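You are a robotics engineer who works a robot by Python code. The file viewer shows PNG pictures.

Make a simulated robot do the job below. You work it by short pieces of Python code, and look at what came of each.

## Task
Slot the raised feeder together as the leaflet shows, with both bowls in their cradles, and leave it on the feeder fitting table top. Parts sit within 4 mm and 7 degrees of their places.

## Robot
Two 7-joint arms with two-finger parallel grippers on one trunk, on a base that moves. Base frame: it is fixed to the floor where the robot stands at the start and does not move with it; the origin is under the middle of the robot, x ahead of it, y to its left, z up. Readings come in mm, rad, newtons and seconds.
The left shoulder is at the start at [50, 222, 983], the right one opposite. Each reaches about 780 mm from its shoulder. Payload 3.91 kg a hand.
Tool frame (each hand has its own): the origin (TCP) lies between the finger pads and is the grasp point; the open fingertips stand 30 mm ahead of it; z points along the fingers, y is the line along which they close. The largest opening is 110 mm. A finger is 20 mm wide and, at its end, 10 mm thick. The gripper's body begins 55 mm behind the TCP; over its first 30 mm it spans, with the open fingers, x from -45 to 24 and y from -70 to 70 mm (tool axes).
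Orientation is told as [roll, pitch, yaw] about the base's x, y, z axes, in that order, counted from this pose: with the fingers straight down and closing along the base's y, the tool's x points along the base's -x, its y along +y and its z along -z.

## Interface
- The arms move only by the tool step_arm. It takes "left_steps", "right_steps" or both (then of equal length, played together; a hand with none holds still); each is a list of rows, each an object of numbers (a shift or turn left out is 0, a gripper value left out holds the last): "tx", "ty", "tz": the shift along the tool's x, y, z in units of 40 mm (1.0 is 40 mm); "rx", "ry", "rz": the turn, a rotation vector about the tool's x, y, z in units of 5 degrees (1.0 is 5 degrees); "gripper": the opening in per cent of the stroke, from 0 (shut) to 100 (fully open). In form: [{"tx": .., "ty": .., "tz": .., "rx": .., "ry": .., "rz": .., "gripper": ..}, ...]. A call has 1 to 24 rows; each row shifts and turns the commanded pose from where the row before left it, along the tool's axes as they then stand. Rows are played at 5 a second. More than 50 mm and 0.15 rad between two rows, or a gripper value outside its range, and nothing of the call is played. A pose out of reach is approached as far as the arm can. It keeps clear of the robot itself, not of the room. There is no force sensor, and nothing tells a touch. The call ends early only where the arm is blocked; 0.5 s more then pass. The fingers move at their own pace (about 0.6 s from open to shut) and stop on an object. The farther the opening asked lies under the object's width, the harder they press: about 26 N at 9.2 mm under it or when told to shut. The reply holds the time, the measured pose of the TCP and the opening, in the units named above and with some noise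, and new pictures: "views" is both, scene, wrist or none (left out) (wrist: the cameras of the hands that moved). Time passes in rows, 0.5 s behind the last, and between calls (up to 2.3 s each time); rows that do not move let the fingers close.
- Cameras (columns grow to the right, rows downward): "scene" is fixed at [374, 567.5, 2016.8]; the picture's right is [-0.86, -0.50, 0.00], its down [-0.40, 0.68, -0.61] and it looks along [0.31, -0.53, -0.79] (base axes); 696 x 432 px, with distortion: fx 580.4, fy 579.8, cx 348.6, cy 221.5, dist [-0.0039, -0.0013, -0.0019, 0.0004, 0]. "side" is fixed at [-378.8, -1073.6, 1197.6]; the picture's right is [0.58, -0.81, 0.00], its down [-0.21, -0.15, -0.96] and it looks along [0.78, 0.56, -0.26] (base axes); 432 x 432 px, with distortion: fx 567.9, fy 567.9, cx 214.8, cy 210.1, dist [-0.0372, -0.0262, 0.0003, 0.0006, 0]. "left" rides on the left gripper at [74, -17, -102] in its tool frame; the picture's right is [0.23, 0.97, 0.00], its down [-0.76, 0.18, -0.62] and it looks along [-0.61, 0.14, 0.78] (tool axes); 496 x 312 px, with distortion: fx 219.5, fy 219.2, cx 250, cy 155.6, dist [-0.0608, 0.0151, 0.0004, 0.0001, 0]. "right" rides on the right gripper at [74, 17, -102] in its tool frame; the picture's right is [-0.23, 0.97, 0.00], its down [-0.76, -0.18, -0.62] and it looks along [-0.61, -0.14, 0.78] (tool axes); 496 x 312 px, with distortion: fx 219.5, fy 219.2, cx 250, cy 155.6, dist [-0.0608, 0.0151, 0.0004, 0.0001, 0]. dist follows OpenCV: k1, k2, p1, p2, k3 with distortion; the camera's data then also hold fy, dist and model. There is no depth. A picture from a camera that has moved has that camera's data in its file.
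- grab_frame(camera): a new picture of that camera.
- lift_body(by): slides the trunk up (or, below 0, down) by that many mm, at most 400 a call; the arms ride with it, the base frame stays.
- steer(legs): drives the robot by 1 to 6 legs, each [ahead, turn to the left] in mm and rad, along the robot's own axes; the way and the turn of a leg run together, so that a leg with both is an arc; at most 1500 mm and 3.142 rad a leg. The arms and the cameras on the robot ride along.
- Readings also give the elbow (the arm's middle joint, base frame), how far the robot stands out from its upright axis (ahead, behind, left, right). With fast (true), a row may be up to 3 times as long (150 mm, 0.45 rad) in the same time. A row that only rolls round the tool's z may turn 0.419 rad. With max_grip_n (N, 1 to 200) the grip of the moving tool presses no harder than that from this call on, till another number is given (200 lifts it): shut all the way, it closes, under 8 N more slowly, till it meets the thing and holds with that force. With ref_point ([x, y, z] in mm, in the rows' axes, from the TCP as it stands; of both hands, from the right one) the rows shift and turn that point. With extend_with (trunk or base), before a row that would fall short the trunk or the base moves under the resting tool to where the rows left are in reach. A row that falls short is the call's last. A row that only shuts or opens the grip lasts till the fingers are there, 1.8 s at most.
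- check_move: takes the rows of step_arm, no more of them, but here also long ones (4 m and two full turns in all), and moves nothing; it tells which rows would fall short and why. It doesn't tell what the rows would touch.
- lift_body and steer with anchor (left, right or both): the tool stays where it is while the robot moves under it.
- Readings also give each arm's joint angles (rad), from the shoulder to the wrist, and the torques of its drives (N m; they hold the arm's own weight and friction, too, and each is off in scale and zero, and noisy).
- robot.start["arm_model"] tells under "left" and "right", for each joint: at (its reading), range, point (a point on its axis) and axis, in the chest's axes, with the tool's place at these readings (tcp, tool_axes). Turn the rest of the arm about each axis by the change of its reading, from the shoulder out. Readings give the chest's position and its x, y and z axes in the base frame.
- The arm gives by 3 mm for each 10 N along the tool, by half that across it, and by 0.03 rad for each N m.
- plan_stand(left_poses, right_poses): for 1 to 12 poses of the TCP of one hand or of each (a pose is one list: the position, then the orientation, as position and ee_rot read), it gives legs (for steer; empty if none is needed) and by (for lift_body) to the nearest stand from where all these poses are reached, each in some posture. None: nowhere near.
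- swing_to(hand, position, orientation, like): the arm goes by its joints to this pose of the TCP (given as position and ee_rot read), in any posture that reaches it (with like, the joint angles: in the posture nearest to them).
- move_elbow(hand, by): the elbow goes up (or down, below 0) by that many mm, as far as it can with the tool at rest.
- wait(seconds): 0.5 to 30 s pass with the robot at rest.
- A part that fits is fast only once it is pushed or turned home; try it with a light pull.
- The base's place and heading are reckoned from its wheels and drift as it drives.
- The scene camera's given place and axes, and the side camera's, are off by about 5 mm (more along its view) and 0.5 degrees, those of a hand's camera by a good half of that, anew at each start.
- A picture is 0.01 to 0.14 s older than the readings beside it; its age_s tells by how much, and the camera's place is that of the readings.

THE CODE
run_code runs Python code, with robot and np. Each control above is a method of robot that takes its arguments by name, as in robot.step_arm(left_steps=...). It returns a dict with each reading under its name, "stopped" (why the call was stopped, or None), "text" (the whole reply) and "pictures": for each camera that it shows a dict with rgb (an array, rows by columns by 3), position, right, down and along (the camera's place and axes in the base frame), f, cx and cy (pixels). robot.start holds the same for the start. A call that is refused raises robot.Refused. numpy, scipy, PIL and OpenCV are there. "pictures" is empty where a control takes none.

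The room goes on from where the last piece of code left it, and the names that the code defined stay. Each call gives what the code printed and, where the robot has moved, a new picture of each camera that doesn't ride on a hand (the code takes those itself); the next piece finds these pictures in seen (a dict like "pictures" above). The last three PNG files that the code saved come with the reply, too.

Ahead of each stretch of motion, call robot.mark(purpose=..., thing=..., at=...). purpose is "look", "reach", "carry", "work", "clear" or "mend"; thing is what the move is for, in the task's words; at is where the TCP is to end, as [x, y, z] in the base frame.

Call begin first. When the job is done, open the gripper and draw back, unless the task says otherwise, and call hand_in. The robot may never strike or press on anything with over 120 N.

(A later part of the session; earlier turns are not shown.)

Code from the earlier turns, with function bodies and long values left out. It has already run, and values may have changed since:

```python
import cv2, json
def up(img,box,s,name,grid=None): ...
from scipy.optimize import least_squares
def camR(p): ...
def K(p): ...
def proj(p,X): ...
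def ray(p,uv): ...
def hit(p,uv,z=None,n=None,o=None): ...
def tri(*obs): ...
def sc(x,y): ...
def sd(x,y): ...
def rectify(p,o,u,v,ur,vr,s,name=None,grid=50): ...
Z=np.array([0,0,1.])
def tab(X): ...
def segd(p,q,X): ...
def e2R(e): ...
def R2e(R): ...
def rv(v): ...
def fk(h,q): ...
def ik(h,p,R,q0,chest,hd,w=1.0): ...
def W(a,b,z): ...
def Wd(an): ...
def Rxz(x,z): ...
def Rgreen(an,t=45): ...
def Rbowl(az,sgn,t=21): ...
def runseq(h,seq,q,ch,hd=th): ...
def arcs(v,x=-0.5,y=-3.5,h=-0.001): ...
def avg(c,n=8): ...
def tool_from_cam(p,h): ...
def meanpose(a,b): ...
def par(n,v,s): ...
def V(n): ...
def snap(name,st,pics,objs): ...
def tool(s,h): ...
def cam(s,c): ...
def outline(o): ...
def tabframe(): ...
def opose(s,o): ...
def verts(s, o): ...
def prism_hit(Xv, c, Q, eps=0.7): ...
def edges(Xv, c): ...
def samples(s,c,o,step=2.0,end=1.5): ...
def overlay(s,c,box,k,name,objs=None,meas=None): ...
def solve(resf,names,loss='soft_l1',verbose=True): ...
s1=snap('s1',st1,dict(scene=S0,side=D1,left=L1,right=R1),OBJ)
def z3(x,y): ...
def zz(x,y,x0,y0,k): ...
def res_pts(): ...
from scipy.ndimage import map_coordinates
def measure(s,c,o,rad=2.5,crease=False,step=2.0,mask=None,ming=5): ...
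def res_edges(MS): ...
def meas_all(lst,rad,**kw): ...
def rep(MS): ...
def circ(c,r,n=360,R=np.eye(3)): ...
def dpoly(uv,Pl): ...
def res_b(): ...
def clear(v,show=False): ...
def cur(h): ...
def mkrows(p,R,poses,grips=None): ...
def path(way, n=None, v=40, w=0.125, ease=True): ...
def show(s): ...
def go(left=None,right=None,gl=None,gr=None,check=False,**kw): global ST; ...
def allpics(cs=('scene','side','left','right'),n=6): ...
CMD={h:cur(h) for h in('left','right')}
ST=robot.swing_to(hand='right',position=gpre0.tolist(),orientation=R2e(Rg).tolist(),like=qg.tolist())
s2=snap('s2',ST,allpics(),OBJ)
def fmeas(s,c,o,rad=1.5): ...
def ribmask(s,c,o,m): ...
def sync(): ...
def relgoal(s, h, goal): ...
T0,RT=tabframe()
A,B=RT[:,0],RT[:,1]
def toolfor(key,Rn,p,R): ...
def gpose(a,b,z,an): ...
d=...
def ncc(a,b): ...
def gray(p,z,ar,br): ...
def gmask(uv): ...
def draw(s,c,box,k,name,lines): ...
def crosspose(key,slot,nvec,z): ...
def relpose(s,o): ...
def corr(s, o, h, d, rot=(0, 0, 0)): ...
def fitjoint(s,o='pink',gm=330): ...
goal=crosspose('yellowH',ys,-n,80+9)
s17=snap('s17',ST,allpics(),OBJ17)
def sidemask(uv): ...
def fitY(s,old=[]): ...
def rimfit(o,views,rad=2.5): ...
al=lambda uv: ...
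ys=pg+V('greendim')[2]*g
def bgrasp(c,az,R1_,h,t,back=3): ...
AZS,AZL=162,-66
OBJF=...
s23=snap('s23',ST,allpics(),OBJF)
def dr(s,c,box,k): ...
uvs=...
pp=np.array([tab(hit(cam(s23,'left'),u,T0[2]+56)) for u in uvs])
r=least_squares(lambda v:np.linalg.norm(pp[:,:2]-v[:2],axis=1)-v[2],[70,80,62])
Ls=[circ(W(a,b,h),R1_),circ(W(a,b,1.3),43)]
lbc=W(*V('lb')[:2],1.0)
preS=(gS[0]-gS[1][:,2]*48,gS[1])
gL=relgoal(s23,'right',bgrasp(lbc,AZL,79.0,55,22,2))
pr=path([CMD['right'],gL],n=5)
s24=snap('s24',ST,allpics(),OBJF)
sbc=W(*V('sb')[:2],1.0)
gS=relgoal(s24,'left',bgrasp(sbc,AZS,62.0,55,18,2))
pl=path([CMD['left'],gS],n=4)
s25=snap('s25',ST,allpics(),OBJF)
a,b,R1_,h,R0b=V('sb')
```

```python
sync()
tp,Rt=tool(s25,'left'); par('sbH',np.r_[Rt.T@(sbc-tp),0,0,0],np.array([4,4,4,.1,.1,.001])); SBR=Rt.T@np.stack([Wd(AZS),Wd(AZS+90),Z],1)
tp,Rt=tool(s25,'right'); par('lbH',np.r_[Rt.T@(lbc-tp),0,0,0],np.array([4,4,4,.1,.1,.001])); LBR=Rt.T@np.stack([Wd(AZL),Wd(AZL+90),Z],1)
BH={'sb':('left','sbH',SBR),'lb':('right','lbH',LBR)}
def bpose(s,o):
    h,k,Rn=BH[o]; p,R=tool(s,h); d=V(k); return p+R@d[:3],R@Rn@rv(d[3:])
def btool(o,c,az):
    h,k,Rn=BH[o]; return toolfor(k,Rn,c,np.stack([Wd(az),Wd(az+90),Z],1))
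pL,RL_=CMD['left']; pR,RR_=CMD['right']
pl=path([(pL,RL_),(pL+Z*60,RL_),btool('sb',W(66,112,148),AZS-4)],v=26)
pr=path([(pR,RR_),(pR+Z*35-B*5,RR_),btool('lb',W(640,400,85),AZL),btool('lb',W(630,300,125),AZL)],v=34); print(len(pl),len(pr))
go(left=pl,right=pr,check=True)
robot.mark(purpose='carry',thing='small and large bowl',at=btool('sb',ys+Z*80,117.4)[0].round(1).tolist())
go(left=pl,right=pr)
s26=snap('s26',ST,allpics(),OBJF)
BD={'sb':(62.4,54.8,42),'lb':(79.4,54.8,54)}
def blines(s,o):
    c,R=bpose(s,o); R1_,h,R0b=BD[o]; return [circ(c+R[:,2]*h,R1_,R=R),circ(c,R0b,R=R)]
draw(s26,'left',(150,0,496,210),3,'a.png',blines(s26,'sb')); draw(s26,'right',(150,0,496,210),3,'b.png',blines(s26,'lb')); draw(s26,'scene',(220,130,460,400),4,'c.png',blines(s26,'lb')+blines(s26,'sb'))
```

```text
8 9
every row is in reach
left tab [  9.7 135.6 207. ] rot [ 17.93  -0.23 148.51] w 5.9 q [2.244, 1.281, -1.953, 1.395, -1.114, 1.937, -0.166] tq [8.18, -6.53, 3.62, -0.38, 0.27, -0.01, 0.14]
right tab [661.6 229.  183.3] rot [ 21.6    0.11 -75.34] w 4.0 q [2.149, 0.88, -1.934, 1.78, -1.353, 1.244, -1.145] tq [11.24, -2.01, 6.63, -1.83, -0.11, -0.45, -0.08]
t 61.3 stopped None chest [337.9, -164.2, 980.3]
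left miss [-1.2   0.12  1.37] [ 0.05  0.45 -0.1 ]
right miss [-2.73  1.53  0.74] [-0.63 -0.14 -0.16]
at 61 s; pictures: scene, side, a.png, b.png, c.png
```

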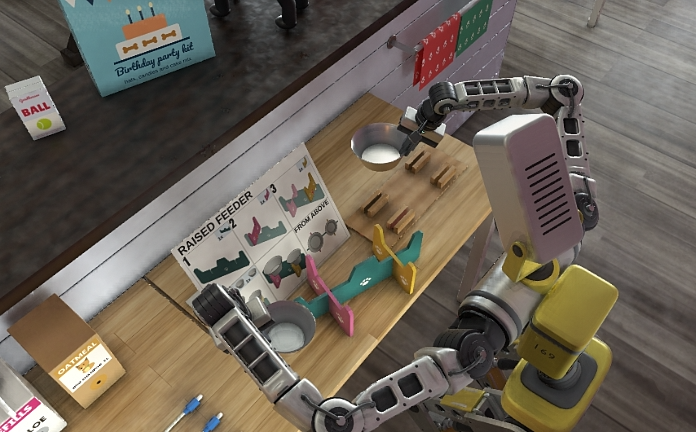

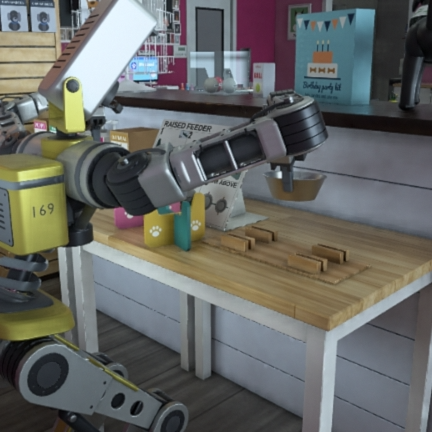

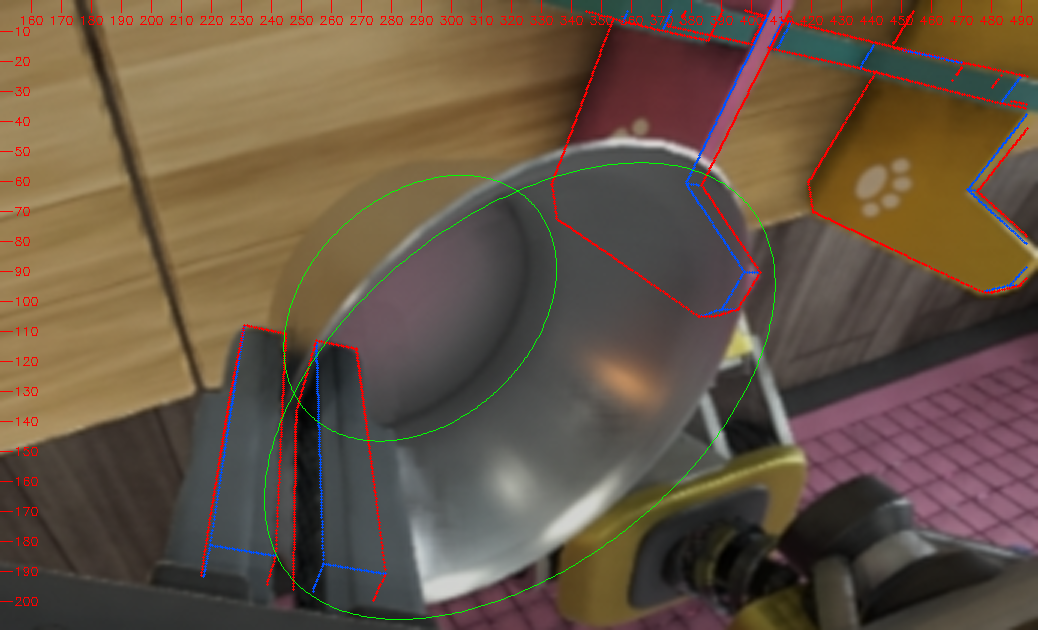

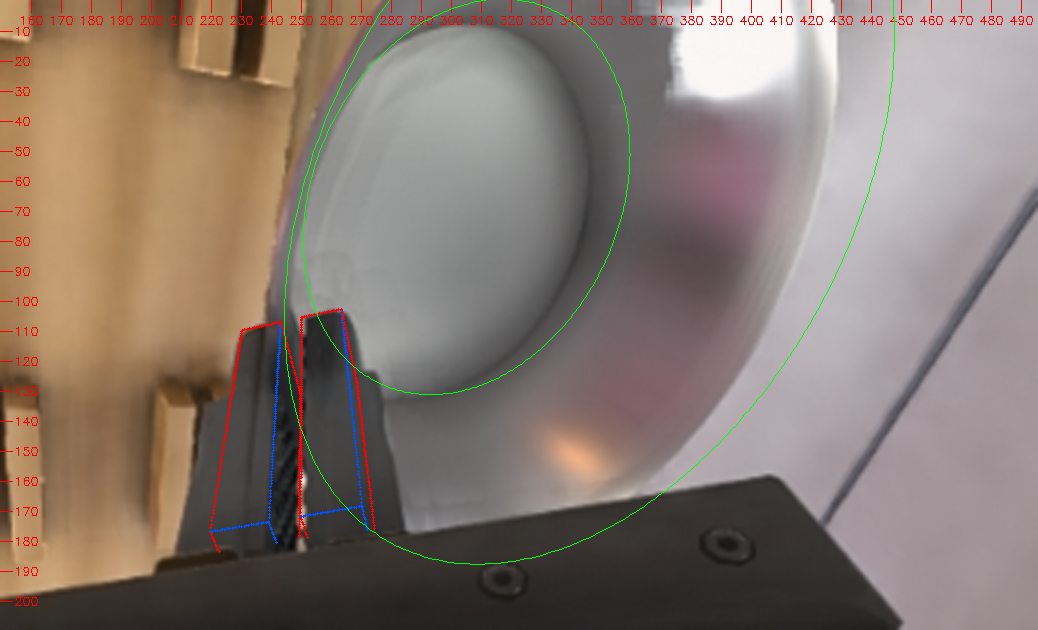

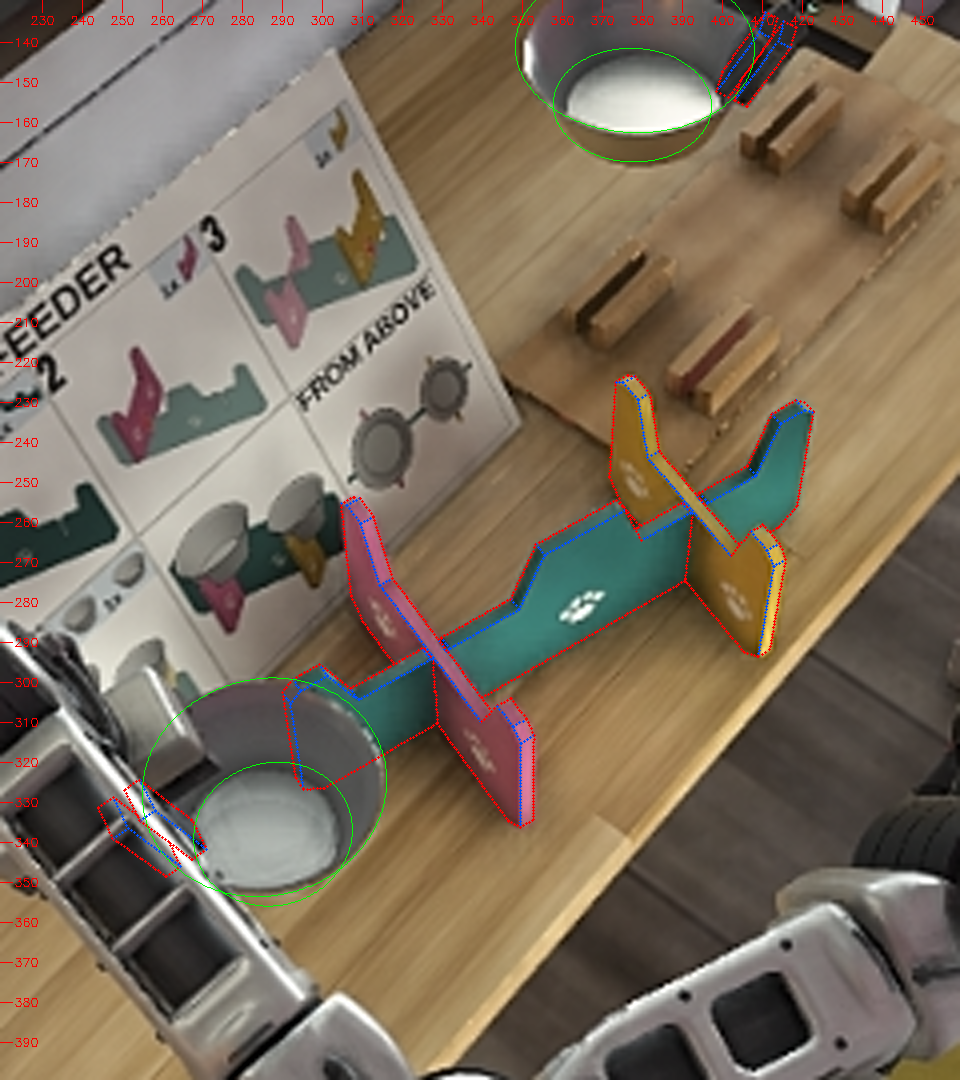

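```python
def bmeas(s,c,o,which,okf,rad=2,ming=6):
    p=cam(s,c); uv=proj(p,blines(s,o)[which][::3]); t=np.gradient(uv,axis=0); t/=np.linalg.norm(t,axis=1)[:,None]; nn=np.c_[-t[:,1],t[:,0]]
    H_,W_=p['rgb'].shape[:2]; k=okf(uv)&(uv[:,0]>4)&(uv[:,1]>4)&(uv[:,0]<W_-4); uv,nn=uv[k],nn[k]
    ks=np.arange(-rad-.5,rad+.51,.125); pp=uv[:,None]+nn[:,None]*ks[None,:,None]; img=p['rgb'].astype(float)
    pr_=np.stack([map_coordinates(img[...,k],[pp[...,1],pp[...,0]],order=3) for k in range(3)],-1)
    gr=np.linalg.norm(pr_[:,8:]-pr_[:,:-8],axis=2)*np.exp(-.5*(ks[4:-4]/rad)**2); bi=gr.argmax(1); ok=gr.max(1)>ming
    return (s,c,o,which,(uv+nn*ks[4:-4][bi][:,None])[ok],1.0)
def bres(obs): return np.concatenate([dpoly(u,proj(cam(s,c),blines(s,o)[w][::2]))/sg for s,c,o,w,u,sg in obs if len(u)])
m3=lambda L:np.array([zz(x,y,150,0,3) for x,y in L])
obsS=[(s26,'left','sb',0,m3([(330,310),(400,235),(470,183),(540,152),(620,138),(690,150),(735,195),(748,260),(730,350),(690,430),(620,510),(540,565),(440,600)]),.7)]
obsL=[(s26,'right','lb',0,m3([(352,30),(316,105),(288,180),(272,260),(268,300),(838,30),(835,110),(815,210),(775,310),(720,400),(665,465)]),.7)]
solve(lambda:bres(obsS),['sbH'],verbose=False); solve(lambda:bres(obsL),['lbH'],verbose=False)
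for i in range(2):
    oS=obsS+[bmeas(s26,'scene','sb',0,lambda uv:uv[:,0]>272,1.5)]
    oL=obsL+[bmeas(s26,'scene','lb',0,lambda uv:uv[:,0]<398,1.5),bmeas(s26,'side','lb',0,lambda uv:(uv[:,0]>296)|(uv[:,0]<280),1.5),bmeas(s26,'side','lb',1,lambda uv:uv[:,1]>197,1.5)]
    solve(lambda:bres(oS),['sbH','s26left'],verbose=i); solve(lambda:bres(oL),['lbH','s26right'],verbose=i)
for o in BH:
    c,R=bpose(s26,o); print(o,tab(c),'tilt',np.degrees(RT.T@np.cross(Z,R[:,2])))
draw(s26,'left',(200,0,450,210),4,'a.png',blines(s26,'sb')); draw(s26,'right',(200,0,450,210),4,'b.png',blines(s26,'lb')); draw(s26,'side',(240,140,350,220),9,'c.png',blines(s26,'lb'))
```

```text
sbH [-0.44 34.14 76.69  0.04 -0.05 -0.  ] +- [0.41 0.75 0.93 0.01 0.01 0.  ]
s26left [ 0.32 -0.24  0.22  0.   -0.    0.  ] +- [0.64 0.53 0.72 0.   0.   0.  ]
lbH [ 1.   43.61 84.35 -0.01 -0.06 -0.  ] +- [0.43 0.34 0.6  0.   0.   0.  ]
s26right [-0.25 -0.53  0.46  0.   -0.   -0.  ] +- [0.5  0.53 0.5  0.   0.   0.  ]
sb [ 61.64 113.73 143.57] tilt [-0.86  3.91  0.  ]
lb [632.14 293.41 122.84] tilt [-4.09 -1.24  0.  ]
at 61 s; pictures: a.png, b.png, c.png
```

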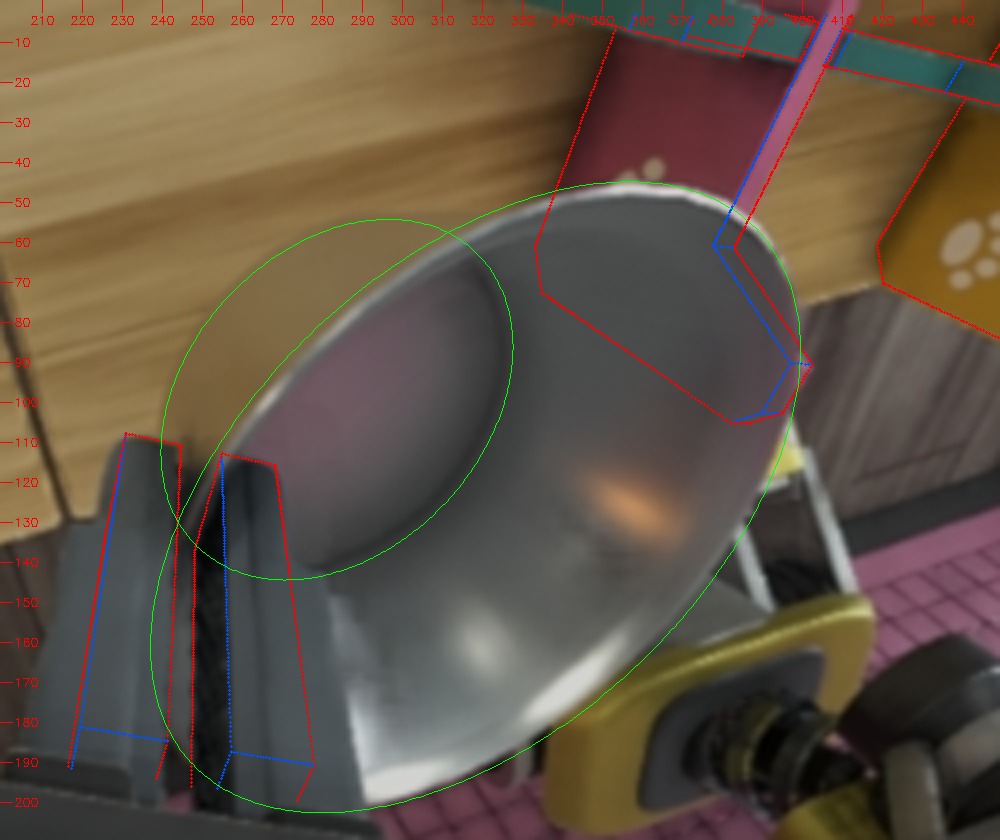

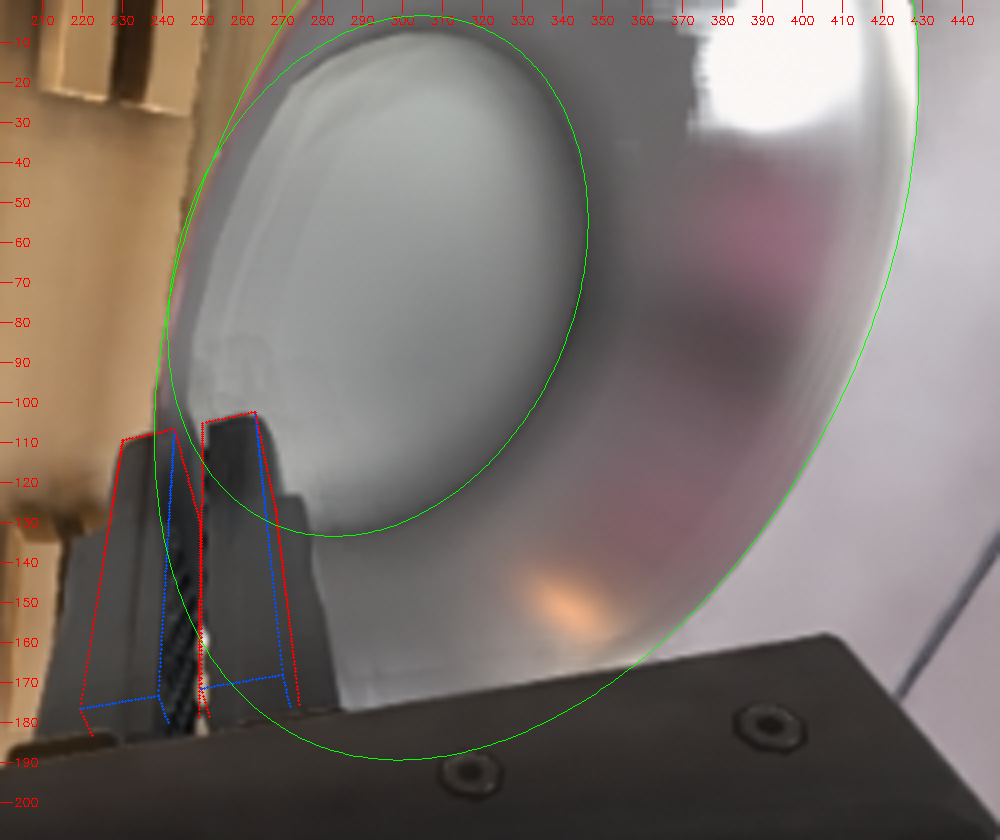

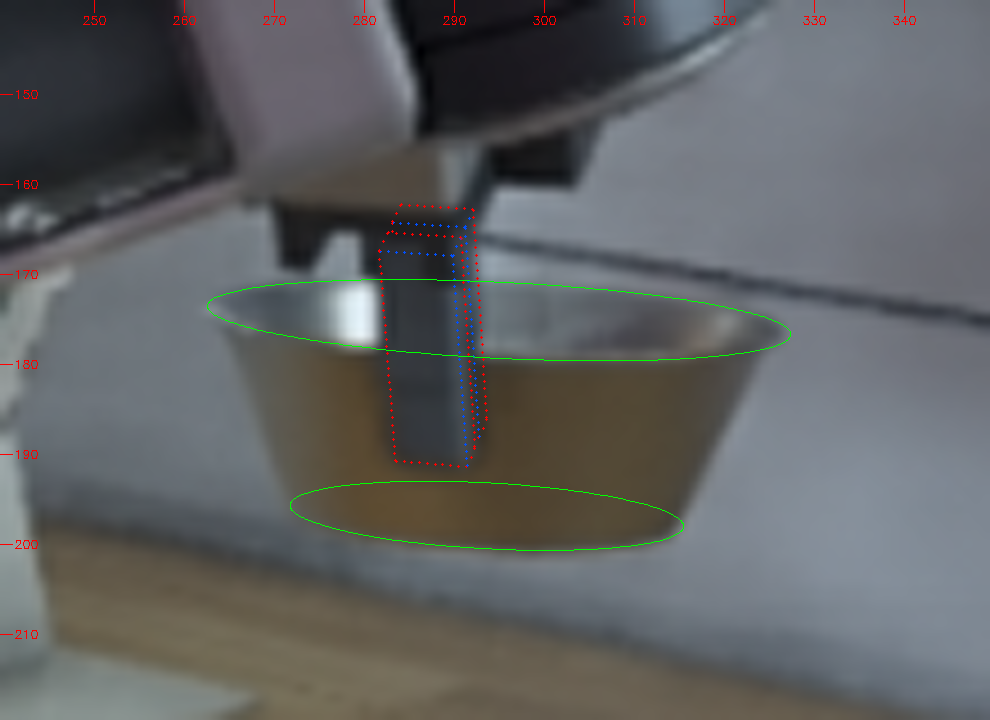

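```python
pg,Rg_=opose(s23,'green'); g=Rg_[:,0]; n=np.cross(Z,g); ys=pg+V('greendim')[2]*g; ps=pg+V('greendim')[1]*g; print(tab(ys),tab(ps))
CMD['left']=cur('left')
hov=btool('sb',ys+Z*(80+22),117.4)
pl=path([CMD['left'],btool('sb',W(160,108,152),147),btool('sb',W(320,95,156),127),btool('sb',ys+Z*148-g*8,117.4),btool('sb',ys+Z*125,117.4),hov],v=36); print(len(pl))
go(left=pl,check=True)
robot.mark(purpose='carry',thing='small bowl',at=btool('sb',ys+Z*80,117.4)[0].round(1).tolist())
go(left=pl)
s27=snap('s27',ST,allpics(),OBJF)
draw(s27,'left',(150,0,496,210),3,'a.png',blines(s27,'sb')); draw(s27,'scene',(330,180,450,310),7,'b.png',blines(s27,'sb')); draw(s27,'side',(110,150,230,260),8,'c.png',blines(s27,'sb'))
```

```text
[415.52  87.96   0.57] [234.18 145.06   0.93]
14
every row is in reach
left tab [387.4 140.  161.7] rot [ 21.14   2.12 108.23] w 5.9 q [2.004, 0.487, -1.845, 1.609, -0.82, 1.477, -0.056] tq [11.94, -0.34, 4.25, -1.65, 0.23, -0.13, 0.17]
right tab [662.1 228.7 182.9] rot [ 21.94   0.29 -75.34] w 4.0 q [2.147, 0.885, -1.934, 1.785, -1.356, 1.237, -1.145] tq [11.54, -2.19, 6.86, -1.96, -0.2, -0.52, 0.02]
t 64.5 stopped None chest [337.9, -164.2, 981.0]
left miss [ 0.66 -0.17  0.03] [ 0.1  -0.07  0.18]
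at 64 s; pictures: scene, side, a.png, b.png, c.png
```

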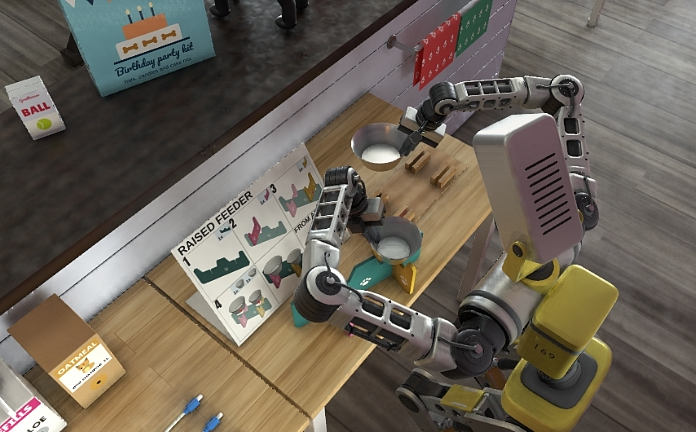

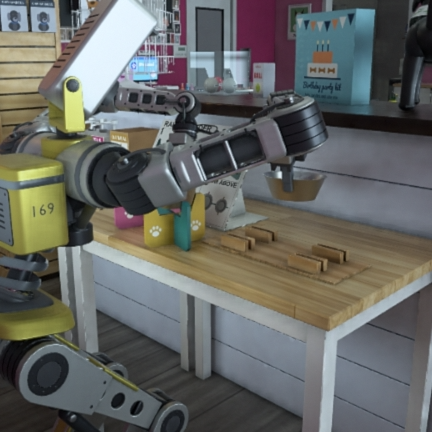

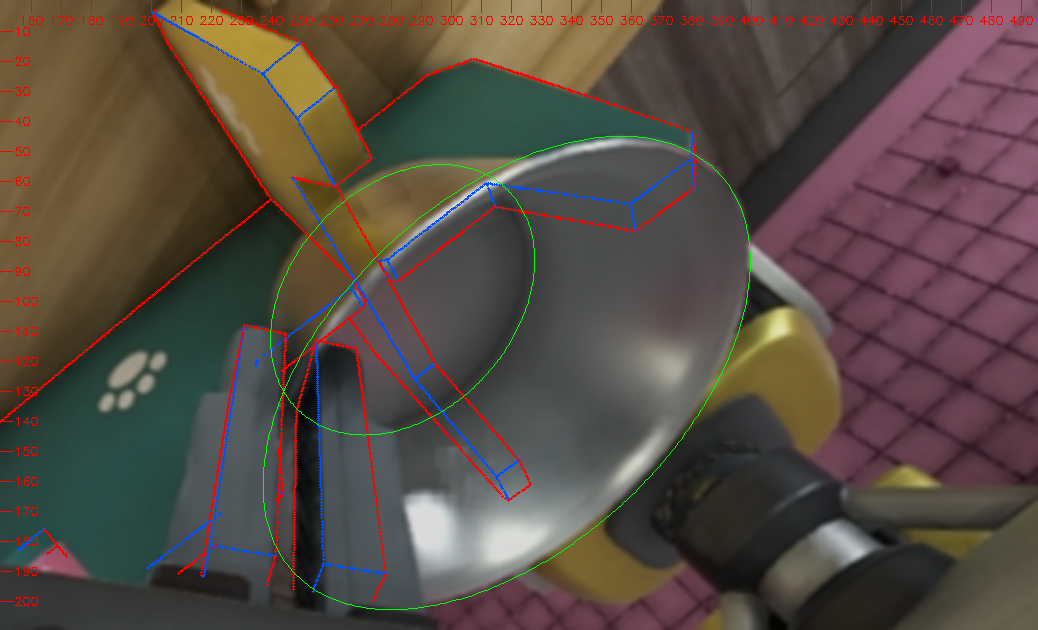

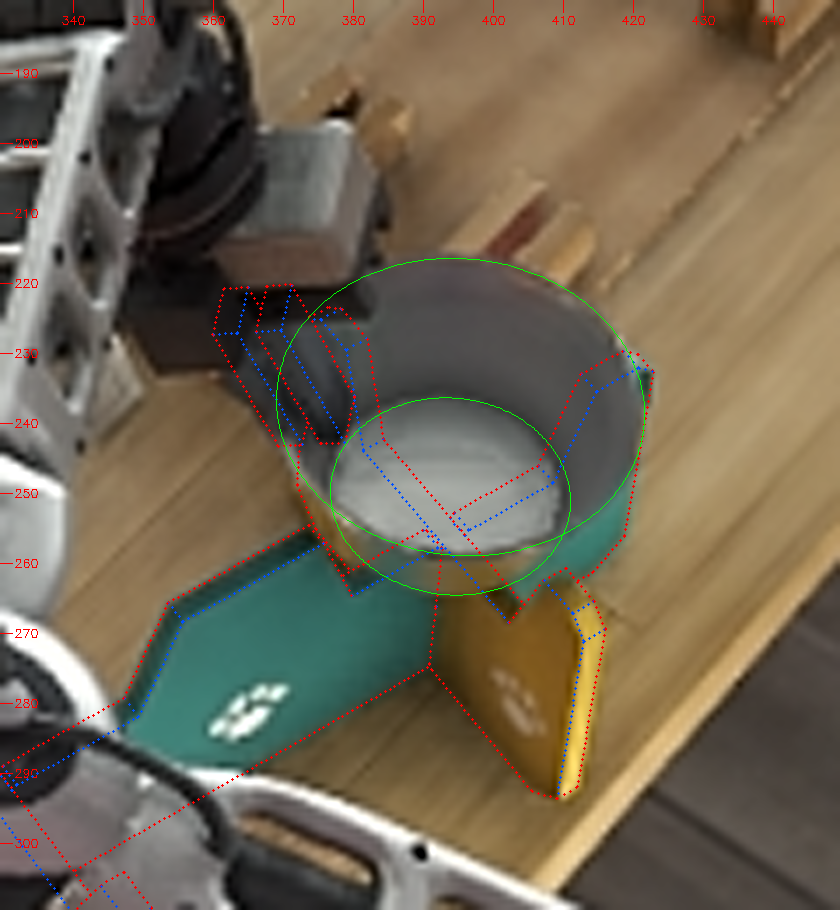

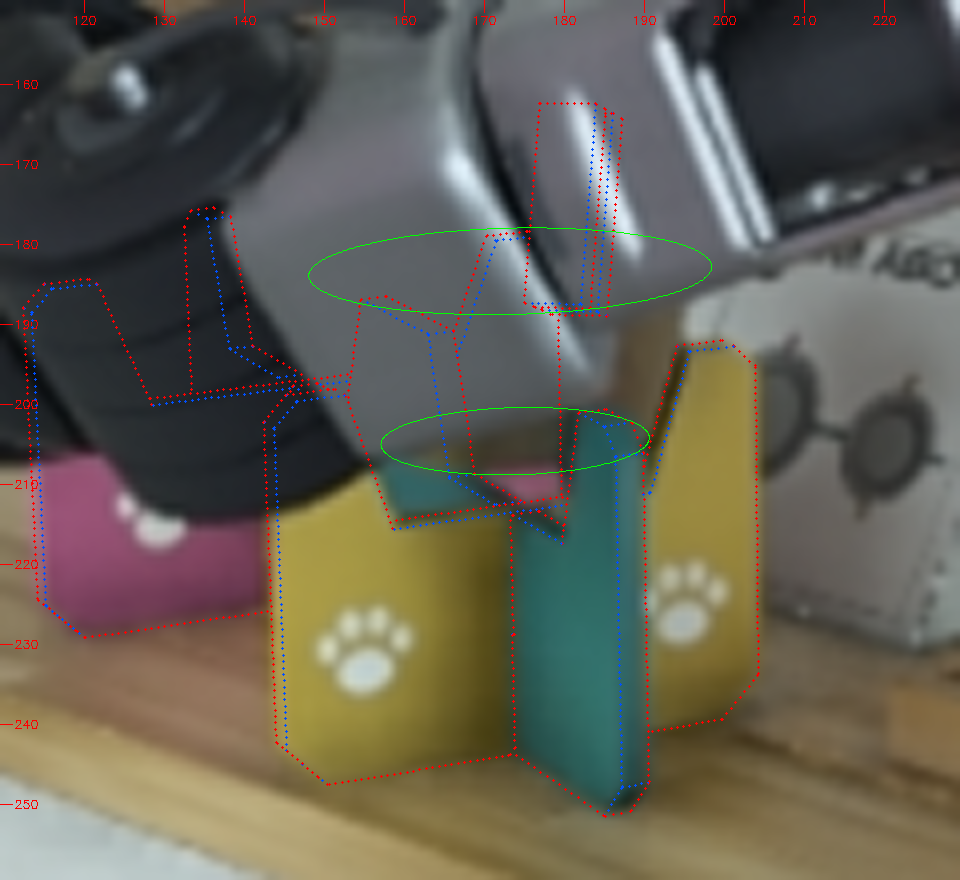

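```python
from matplotlib.path import Path as MP
def notbowl(s,c,o,grow=1.08):
    uv=np.vstack([proj(cam(s,c),l) for l in blines(s,o)]); hull=cv2.convexHull(uv.astype(np.float32))[:,0]; m=hull.mean(0); Pth=MP(m+(hull-m)*grow)
    return lambda u:~Pth.contains_points(u)
def fitbowl(s,o,scm):
    h,k,_=BH[o]
    for rad in(2.5,1.5):
        nb=notbowl(s,h,o); MS=meas_all([(s,h,q,dict(mask=lambda u:nb(u)&~((u[:,1]>100)&(abs(u[:,0]-248)<50)))) for q in OBJF],rad)
        ob=[bmeas(s,h,o,0,lambda uv:(uv[:,0]>292)&(uv[:,1]<(160 if h=='right' else 190))|((uv[:,1]<100)),rad),bmeas(s,'scene',o,0,scm,1.5)]
        solve(lambda:np.r_[res_edges(MS),bres(ob)],[k,s['name']+h],verbose=False)
    c,R=bpose(s,o); c0=(ys if o=='sb' else ps)+Z*V('F'); d=np.array([g,n,Z])@(c-c0); t=np.degrees(np.array([g,n,Z])@np.cross(Z,R[:,2]))
    print(o,'base off (along,across,z)',d,'tilt',t,V(k),V(s['name']+h)); return d,t
par('sbH',V('sbH'),np.array([1.5,1.5,1.5,.03,.03,.001]))
d,t=fitbowl(s27,'sb',lambda uv:uv[:,0]>384)
cp,cR=CMD['left']; c,R=bpose(s27,'sb'); tp,_=tool(s27,'left'); dR=rv(-np.radians(t[0]*g+t[1]*n))
goal=(cp-d[0]*g-d[1]*n-(d[2]-.3)*Z+(dR-np.eye(3))@(tp-c),dR@cR)
go(left=path([CMD['left'],goal],n=4))
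s28=snap('s28',ST,allpics(),OBJF); fitbowl(s28,'sb',lambda uv:uv[:,0]>384)
draw(s28,'left',(150,0,496,210),3,'a.png',blines(s28,'sb')); draw(s28,'side',(110,150,230,260),8,'c.png',blines(s28,'sb'))
```

```text
Traceback (most recent call last):
  File "code55", line 2, in <module>
    from matplotlib.path import Path as MP
ModuleNotFoundError: No module named 'matplotlib'
at 64 s; pictures: none, as the robot has not moved
```

```python
def notbowl(s,c,o,grow=1.08):
    uv=np.vstack([proj(cam(s,c),l) for l in blines(s,o)]); hull=cv2.convexHull(uv.astype(np.float32))[:,0]; m=hull.mean(0); Pth=(m+(hull-m)*grow).astype(np.float32)
    return lambda u:np.array([cv2.pointPolygonTest(Pth,(float(x),float(y)),False)<0 for x,y in u])
def fitbowl(s,o,scm):
    h,k,_=BH[o]
    for rad in(2.5,1.5):
        nb=notbowl(s,h,o); MS=meas_all([(s,h,q,dict(mask=lambda u:nb(u)&~((u[:,1]>100)&(abs(u[:,0]-248)<50)))) for q in OBJF],rad)
        ob=[bmeas(s,h,o,0,lambda uv:(uv[:,0]>292)&(uv[:,1]<(160 if h=='right' else 190))|((uv[:,1]<100)),rad),bmeas(s,'scene',o,0,scm,1.5)]
        solve(lambda:np.r_[res_edges(MS),bres(ob)],[k,s['name']+h],verbose=False)
    c,R=bpose(s,o); c0=(ys if o=='sb' else ps)+Z*V('F'); d=np.array([g,n,Z])@(c-c0); t=np.degrees(np.array([g,n,Z])@np.cross(Z,R[:,2]))
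    print(o,'base off (along,across,z)',d,'tilt',t,V(k),V(s['name']+h)); return d,t
par('sbH',V('sbH'),np.array([1.5,1.5,1.5,.03,.03,.001]))
d,t=fitbowl(s27,'sb',lambda uv:uv[:,0]>384)
assert abs(d[:2]).max()<5 and abs(t).max()<4 and 17<d[2]<27
cp,cR=CMD['left']; c,R=bpose(s27,'sb'); tp,_=tool(s27,'left'); dR=rv(-np.radians(t[0]*g+t[1]*n))
goal=(cp-d[0]*g-d[1]*n-(d[2]-.3)*Z+(dR-np.eye(3))@(tp-c),dR@cR)
go(left=path([CMD['left'],goal],n=4))
s28=snap('s28',ST,allpics(),OBJF); fitbowl(s28,'sb',lambda uv:uv[:,0]>384)
draw(s28,'left',(150,0,496,210),3,'a.png',blines(s28,'sb')); draw(s28,'side',(110,150,230,260),8,'c.png',blines(s28,'sb'))
```

```text
sb base off (along,across,z) [ 0.1   1.57 22.65] tilt [1.49 0.19 0.  ] [ 0.41 33.44 76.66  0.02 -0.07 -0.  ] [ 0.83 -0.21  0.66  0.    0.   -0.  ]
left tab [386.  141.5 138.1] rot [ 22.52   1.38 108.23] w 5.9 q [1.953, 0.482, -1.861, 1.604, -0.84, 1.454, -0.07] tq [10.96, -1.41, 3.31, -1.28, 0.24, 0.09, 0.0]
right tab [662.2 228.6 182.9] rot [ 21.94   0.29 -75.34] w 4.0 q [2.147, 0.885, -1.934, 1.785, -1.358, 1.237, -1.145] tq [11.13, -2.33, 6.58, -1.75, -0.14, -0.56, 0.01]
t 65.5 stopped None chest [337.8, -164.3, 981.0]
left miss [-0.5   1.27 -0.02] [ 0.02 -0.31  0.14]
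sb base off (along,across,z) [0.17 1.11 1.02] tilt [-0.24 -0.13  0.  ] [ 0.44 33.84 76.71  0.02 -0.07 -0.  ] [ 0.06 -0.35  0.97  0.    0.   -0.  ]
at 66 s; pictures: scene, side, a.png, c.png
```

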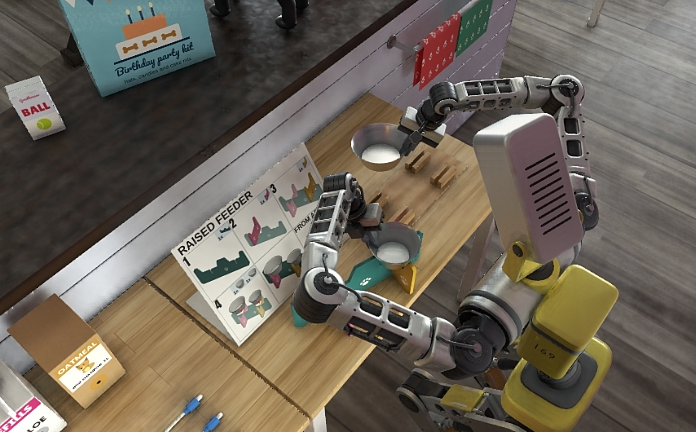

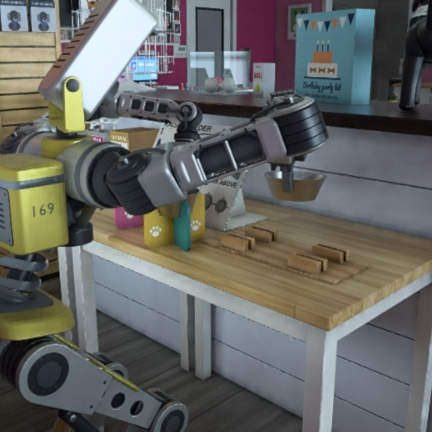

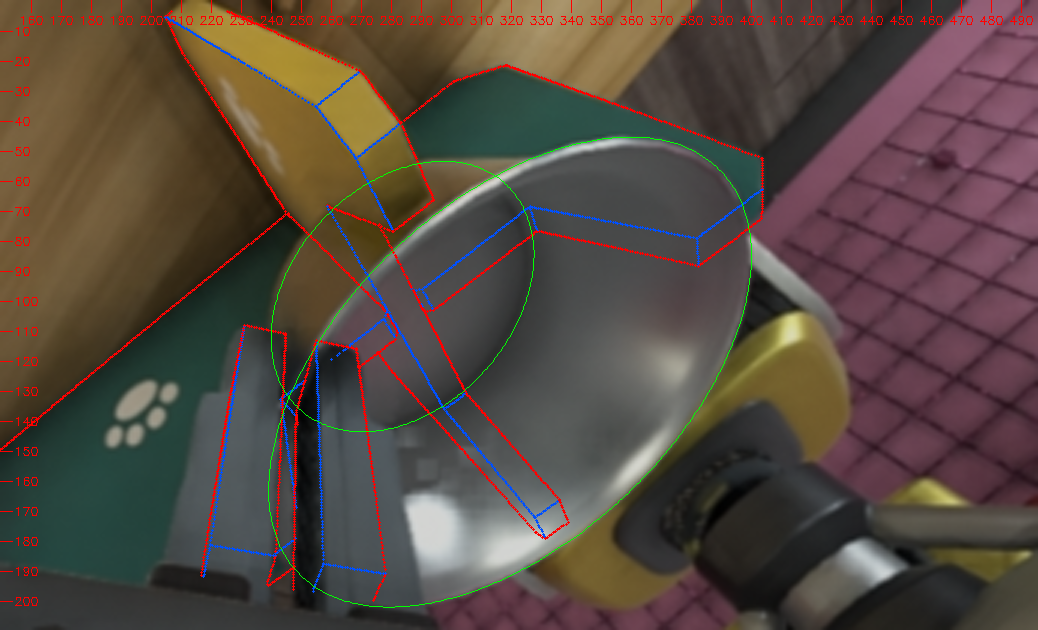

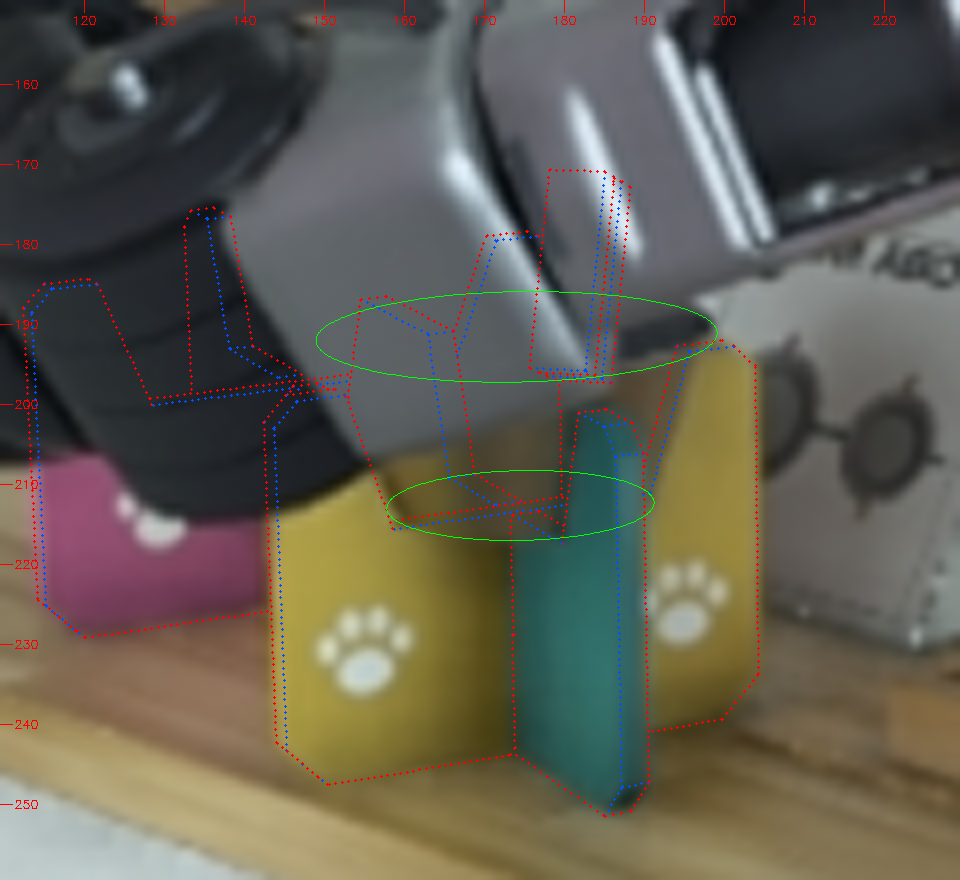

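```python
cp,cR=CMD['left']; p1=cp-n*1.0-Z*1.0
go(left=[(p1,cR)]*3,gl=[0,11,22])
s29=snap('s29',ST,allpics(('left','scene')),OBJF)
park=(W(15,95,225),Rbowl(158,-1,12))
pl=path([(p1,cR),(p1-cR[:,2]*35,cR),(p1-cR[:,2]*72,cR),(W(220,150,232),Rbowl(132,-1,16)),park],v=42)
CMD['right']=cur('right')
hov=btool('lb',ps+Z*(80+22),-62.6)
pr=path([CMD['right'],btool('lb',W(545,218,160),-65),btool('lb',W(385,168,166),-63),btool('lb',ps+Z*153+g*12,-62.6),btool('lb',ps+Z*128,-62.6),hov],v=38)
pr=[CMD['right']]*5+pr; print(len(pl),len(pr))
for i in range(len(pr)): print(tab(pl[min(i,len(pl)-1)][0]).round(),tab(pr[i][0]).round())
go(left=pl,right=pr,check=True)
draw(s29,'left',(150,0,496,210),3,'a.png',blines(s29,'sb'))
```

```text
left tab [386.4 140.9 136.9] rot [ 22.17   1.2  108.29] w 23.9 q [1.955, 0.482, -1.864, 1.609, -0.845, 1.452, -0.066] tq [12.31, -1.12, 3.74, -1.33, 0.27, 0.0, 0.06]
right tab [662.2 228.6 182.9] rot [ 21.94   0.29 -75.34] w 4.0 q [2.147, 0.885, -1.934, 1.785, -1.356, 1.237, -1.145] tq [11.73, -2.47, 6.48, -1.91, -0.24, -0.56, -0.01]
t 66.6 stopped None chest [337.8, -164.2, 980.9]
left miss [ 0.2   1.68 -0.22] [0.24 0.   0.2 ]
13 20
[383. 146. 155.] [662. 229. 183.]
[376. 159. 193.] [662. 229. 183.]
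[363. 165. 211.] [662. 229. 183.]
[330. 163. 221.] [662. 229. 183.]
[286. 159. 228.] [662. 229. 183.]
[240. 153. 232.] [651. 214. 190.]
[202. 147. 232.] [629. 187. 202.]
[165. 139. 232.] [603. 164. 212.]
[128. 131. 231.] [575. 148. 217.]
[ 91. 121. 230.] [544. 136. 219.]
[ 55. 109. 228.] [510. 124. 221.]
[ 28. 100. 226.] [475. 114. 222.]
[ 15.  95. 225.] [440. 105. 223.]
[ 15.  95. 225.] [405.  97. 223.]
[ 15.  95. 225.] [365.  90. 222.]
[ 15.  95. 225.] [326.  82. 219.]
[ 15.  95. 225.] [294.  76. 214.]
[ 15.  95. 225.] [273.  76. 200.]
[ 15.  95. 225.] [270.  78. 173.]
[ 15.  95. 225.] [270.  78. 160.]
every row is in reach
at 67 s; pictures: scene, side, a.png
```

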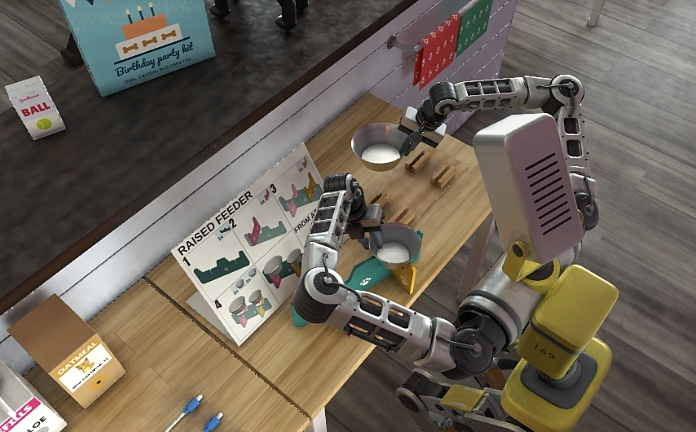

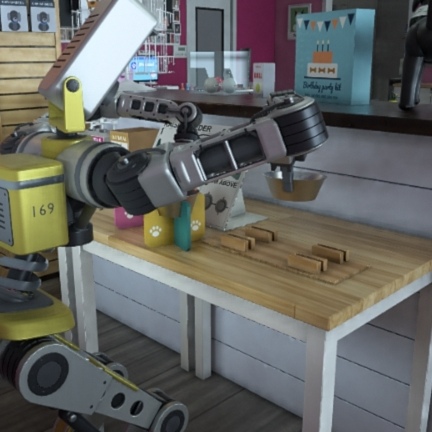

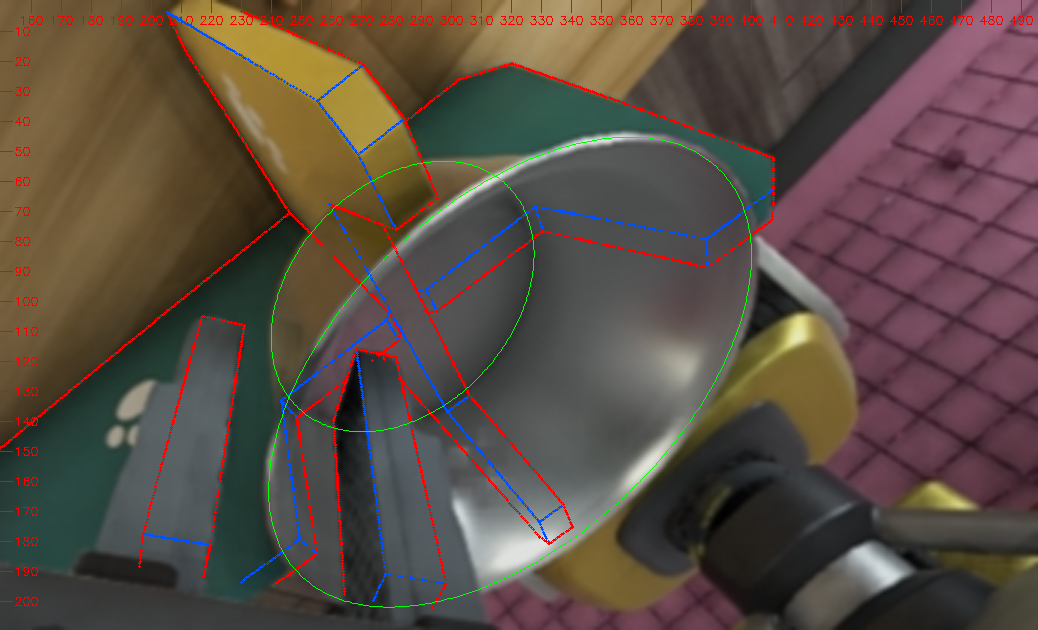

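```python
robot.mark(purpose='carry',thing='large bowl (left hand clears the small bowl)',at=btool('lb',ps+Z*80,-62.6)[0].round(1).tolist())
go(left=pl,right=pr)
s30=snap('s30',ST,allpics(),OBJF)
par('lbH',V('lbH'),np.array([1.5,1.5,1.5,.03,.03,.001]))
d,t=fitbowl(s30,'lb',lambda uv:uv[:,0]<325)
sl=[circ(ys+Z*(80+54.8),62.4)]
draw(s30,'right',(100,0,496,210),3,'a.png',blines(s30,'lb')); draw(s30,'scene',(270,200,450,350),6,'b.png',blines(s30,'lb')+sl); draw(s30,'left',(250,0,496,210),4,'c.png',blines(s30,'lb')+sl)
```

```text
left tab [ 16.2  97.4 223. ] rot [ 12.26   0.11 148.8 ] w 23.9 q [2.353, 1.396, -1.915, 1.614, -1.183, 2.009, -0.04] tq [6.4, -7.68, 3.62, -0.62, 0.08, 0.04, 0.05]
right tab [269.   77.3 158.6] rot [ 25.84  -0.4  -71.91] w 4.0 q [2.246, -0.243, -1.785, 1.63, -1.367, 1.087, -0.201] tq [9.52, 6.88, 4.87, -3.11, -0.55, -0.18, 0.04]
t 71.0 stopped None chest [337.5, -163.7, 983.2]
left miss [ 1.16  2.41 -1.96] [ 0.01 -0.29  0.02]
right miss [-0.76 -0.58 -1.21] [-0.01  0.01 -0.11]
lb base off (along,across,z) [-0.01 -1.27 21.21] tilt [-0.31  0.5   0.  ] [ 0.62 43.08 84.4  -0.02 -0.06 -0.  ] [-0.    0.41 -0.18 -0.    0.    0.  ]
at 71 s; pictures: scene, side, a.png, b.png, c.png
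```

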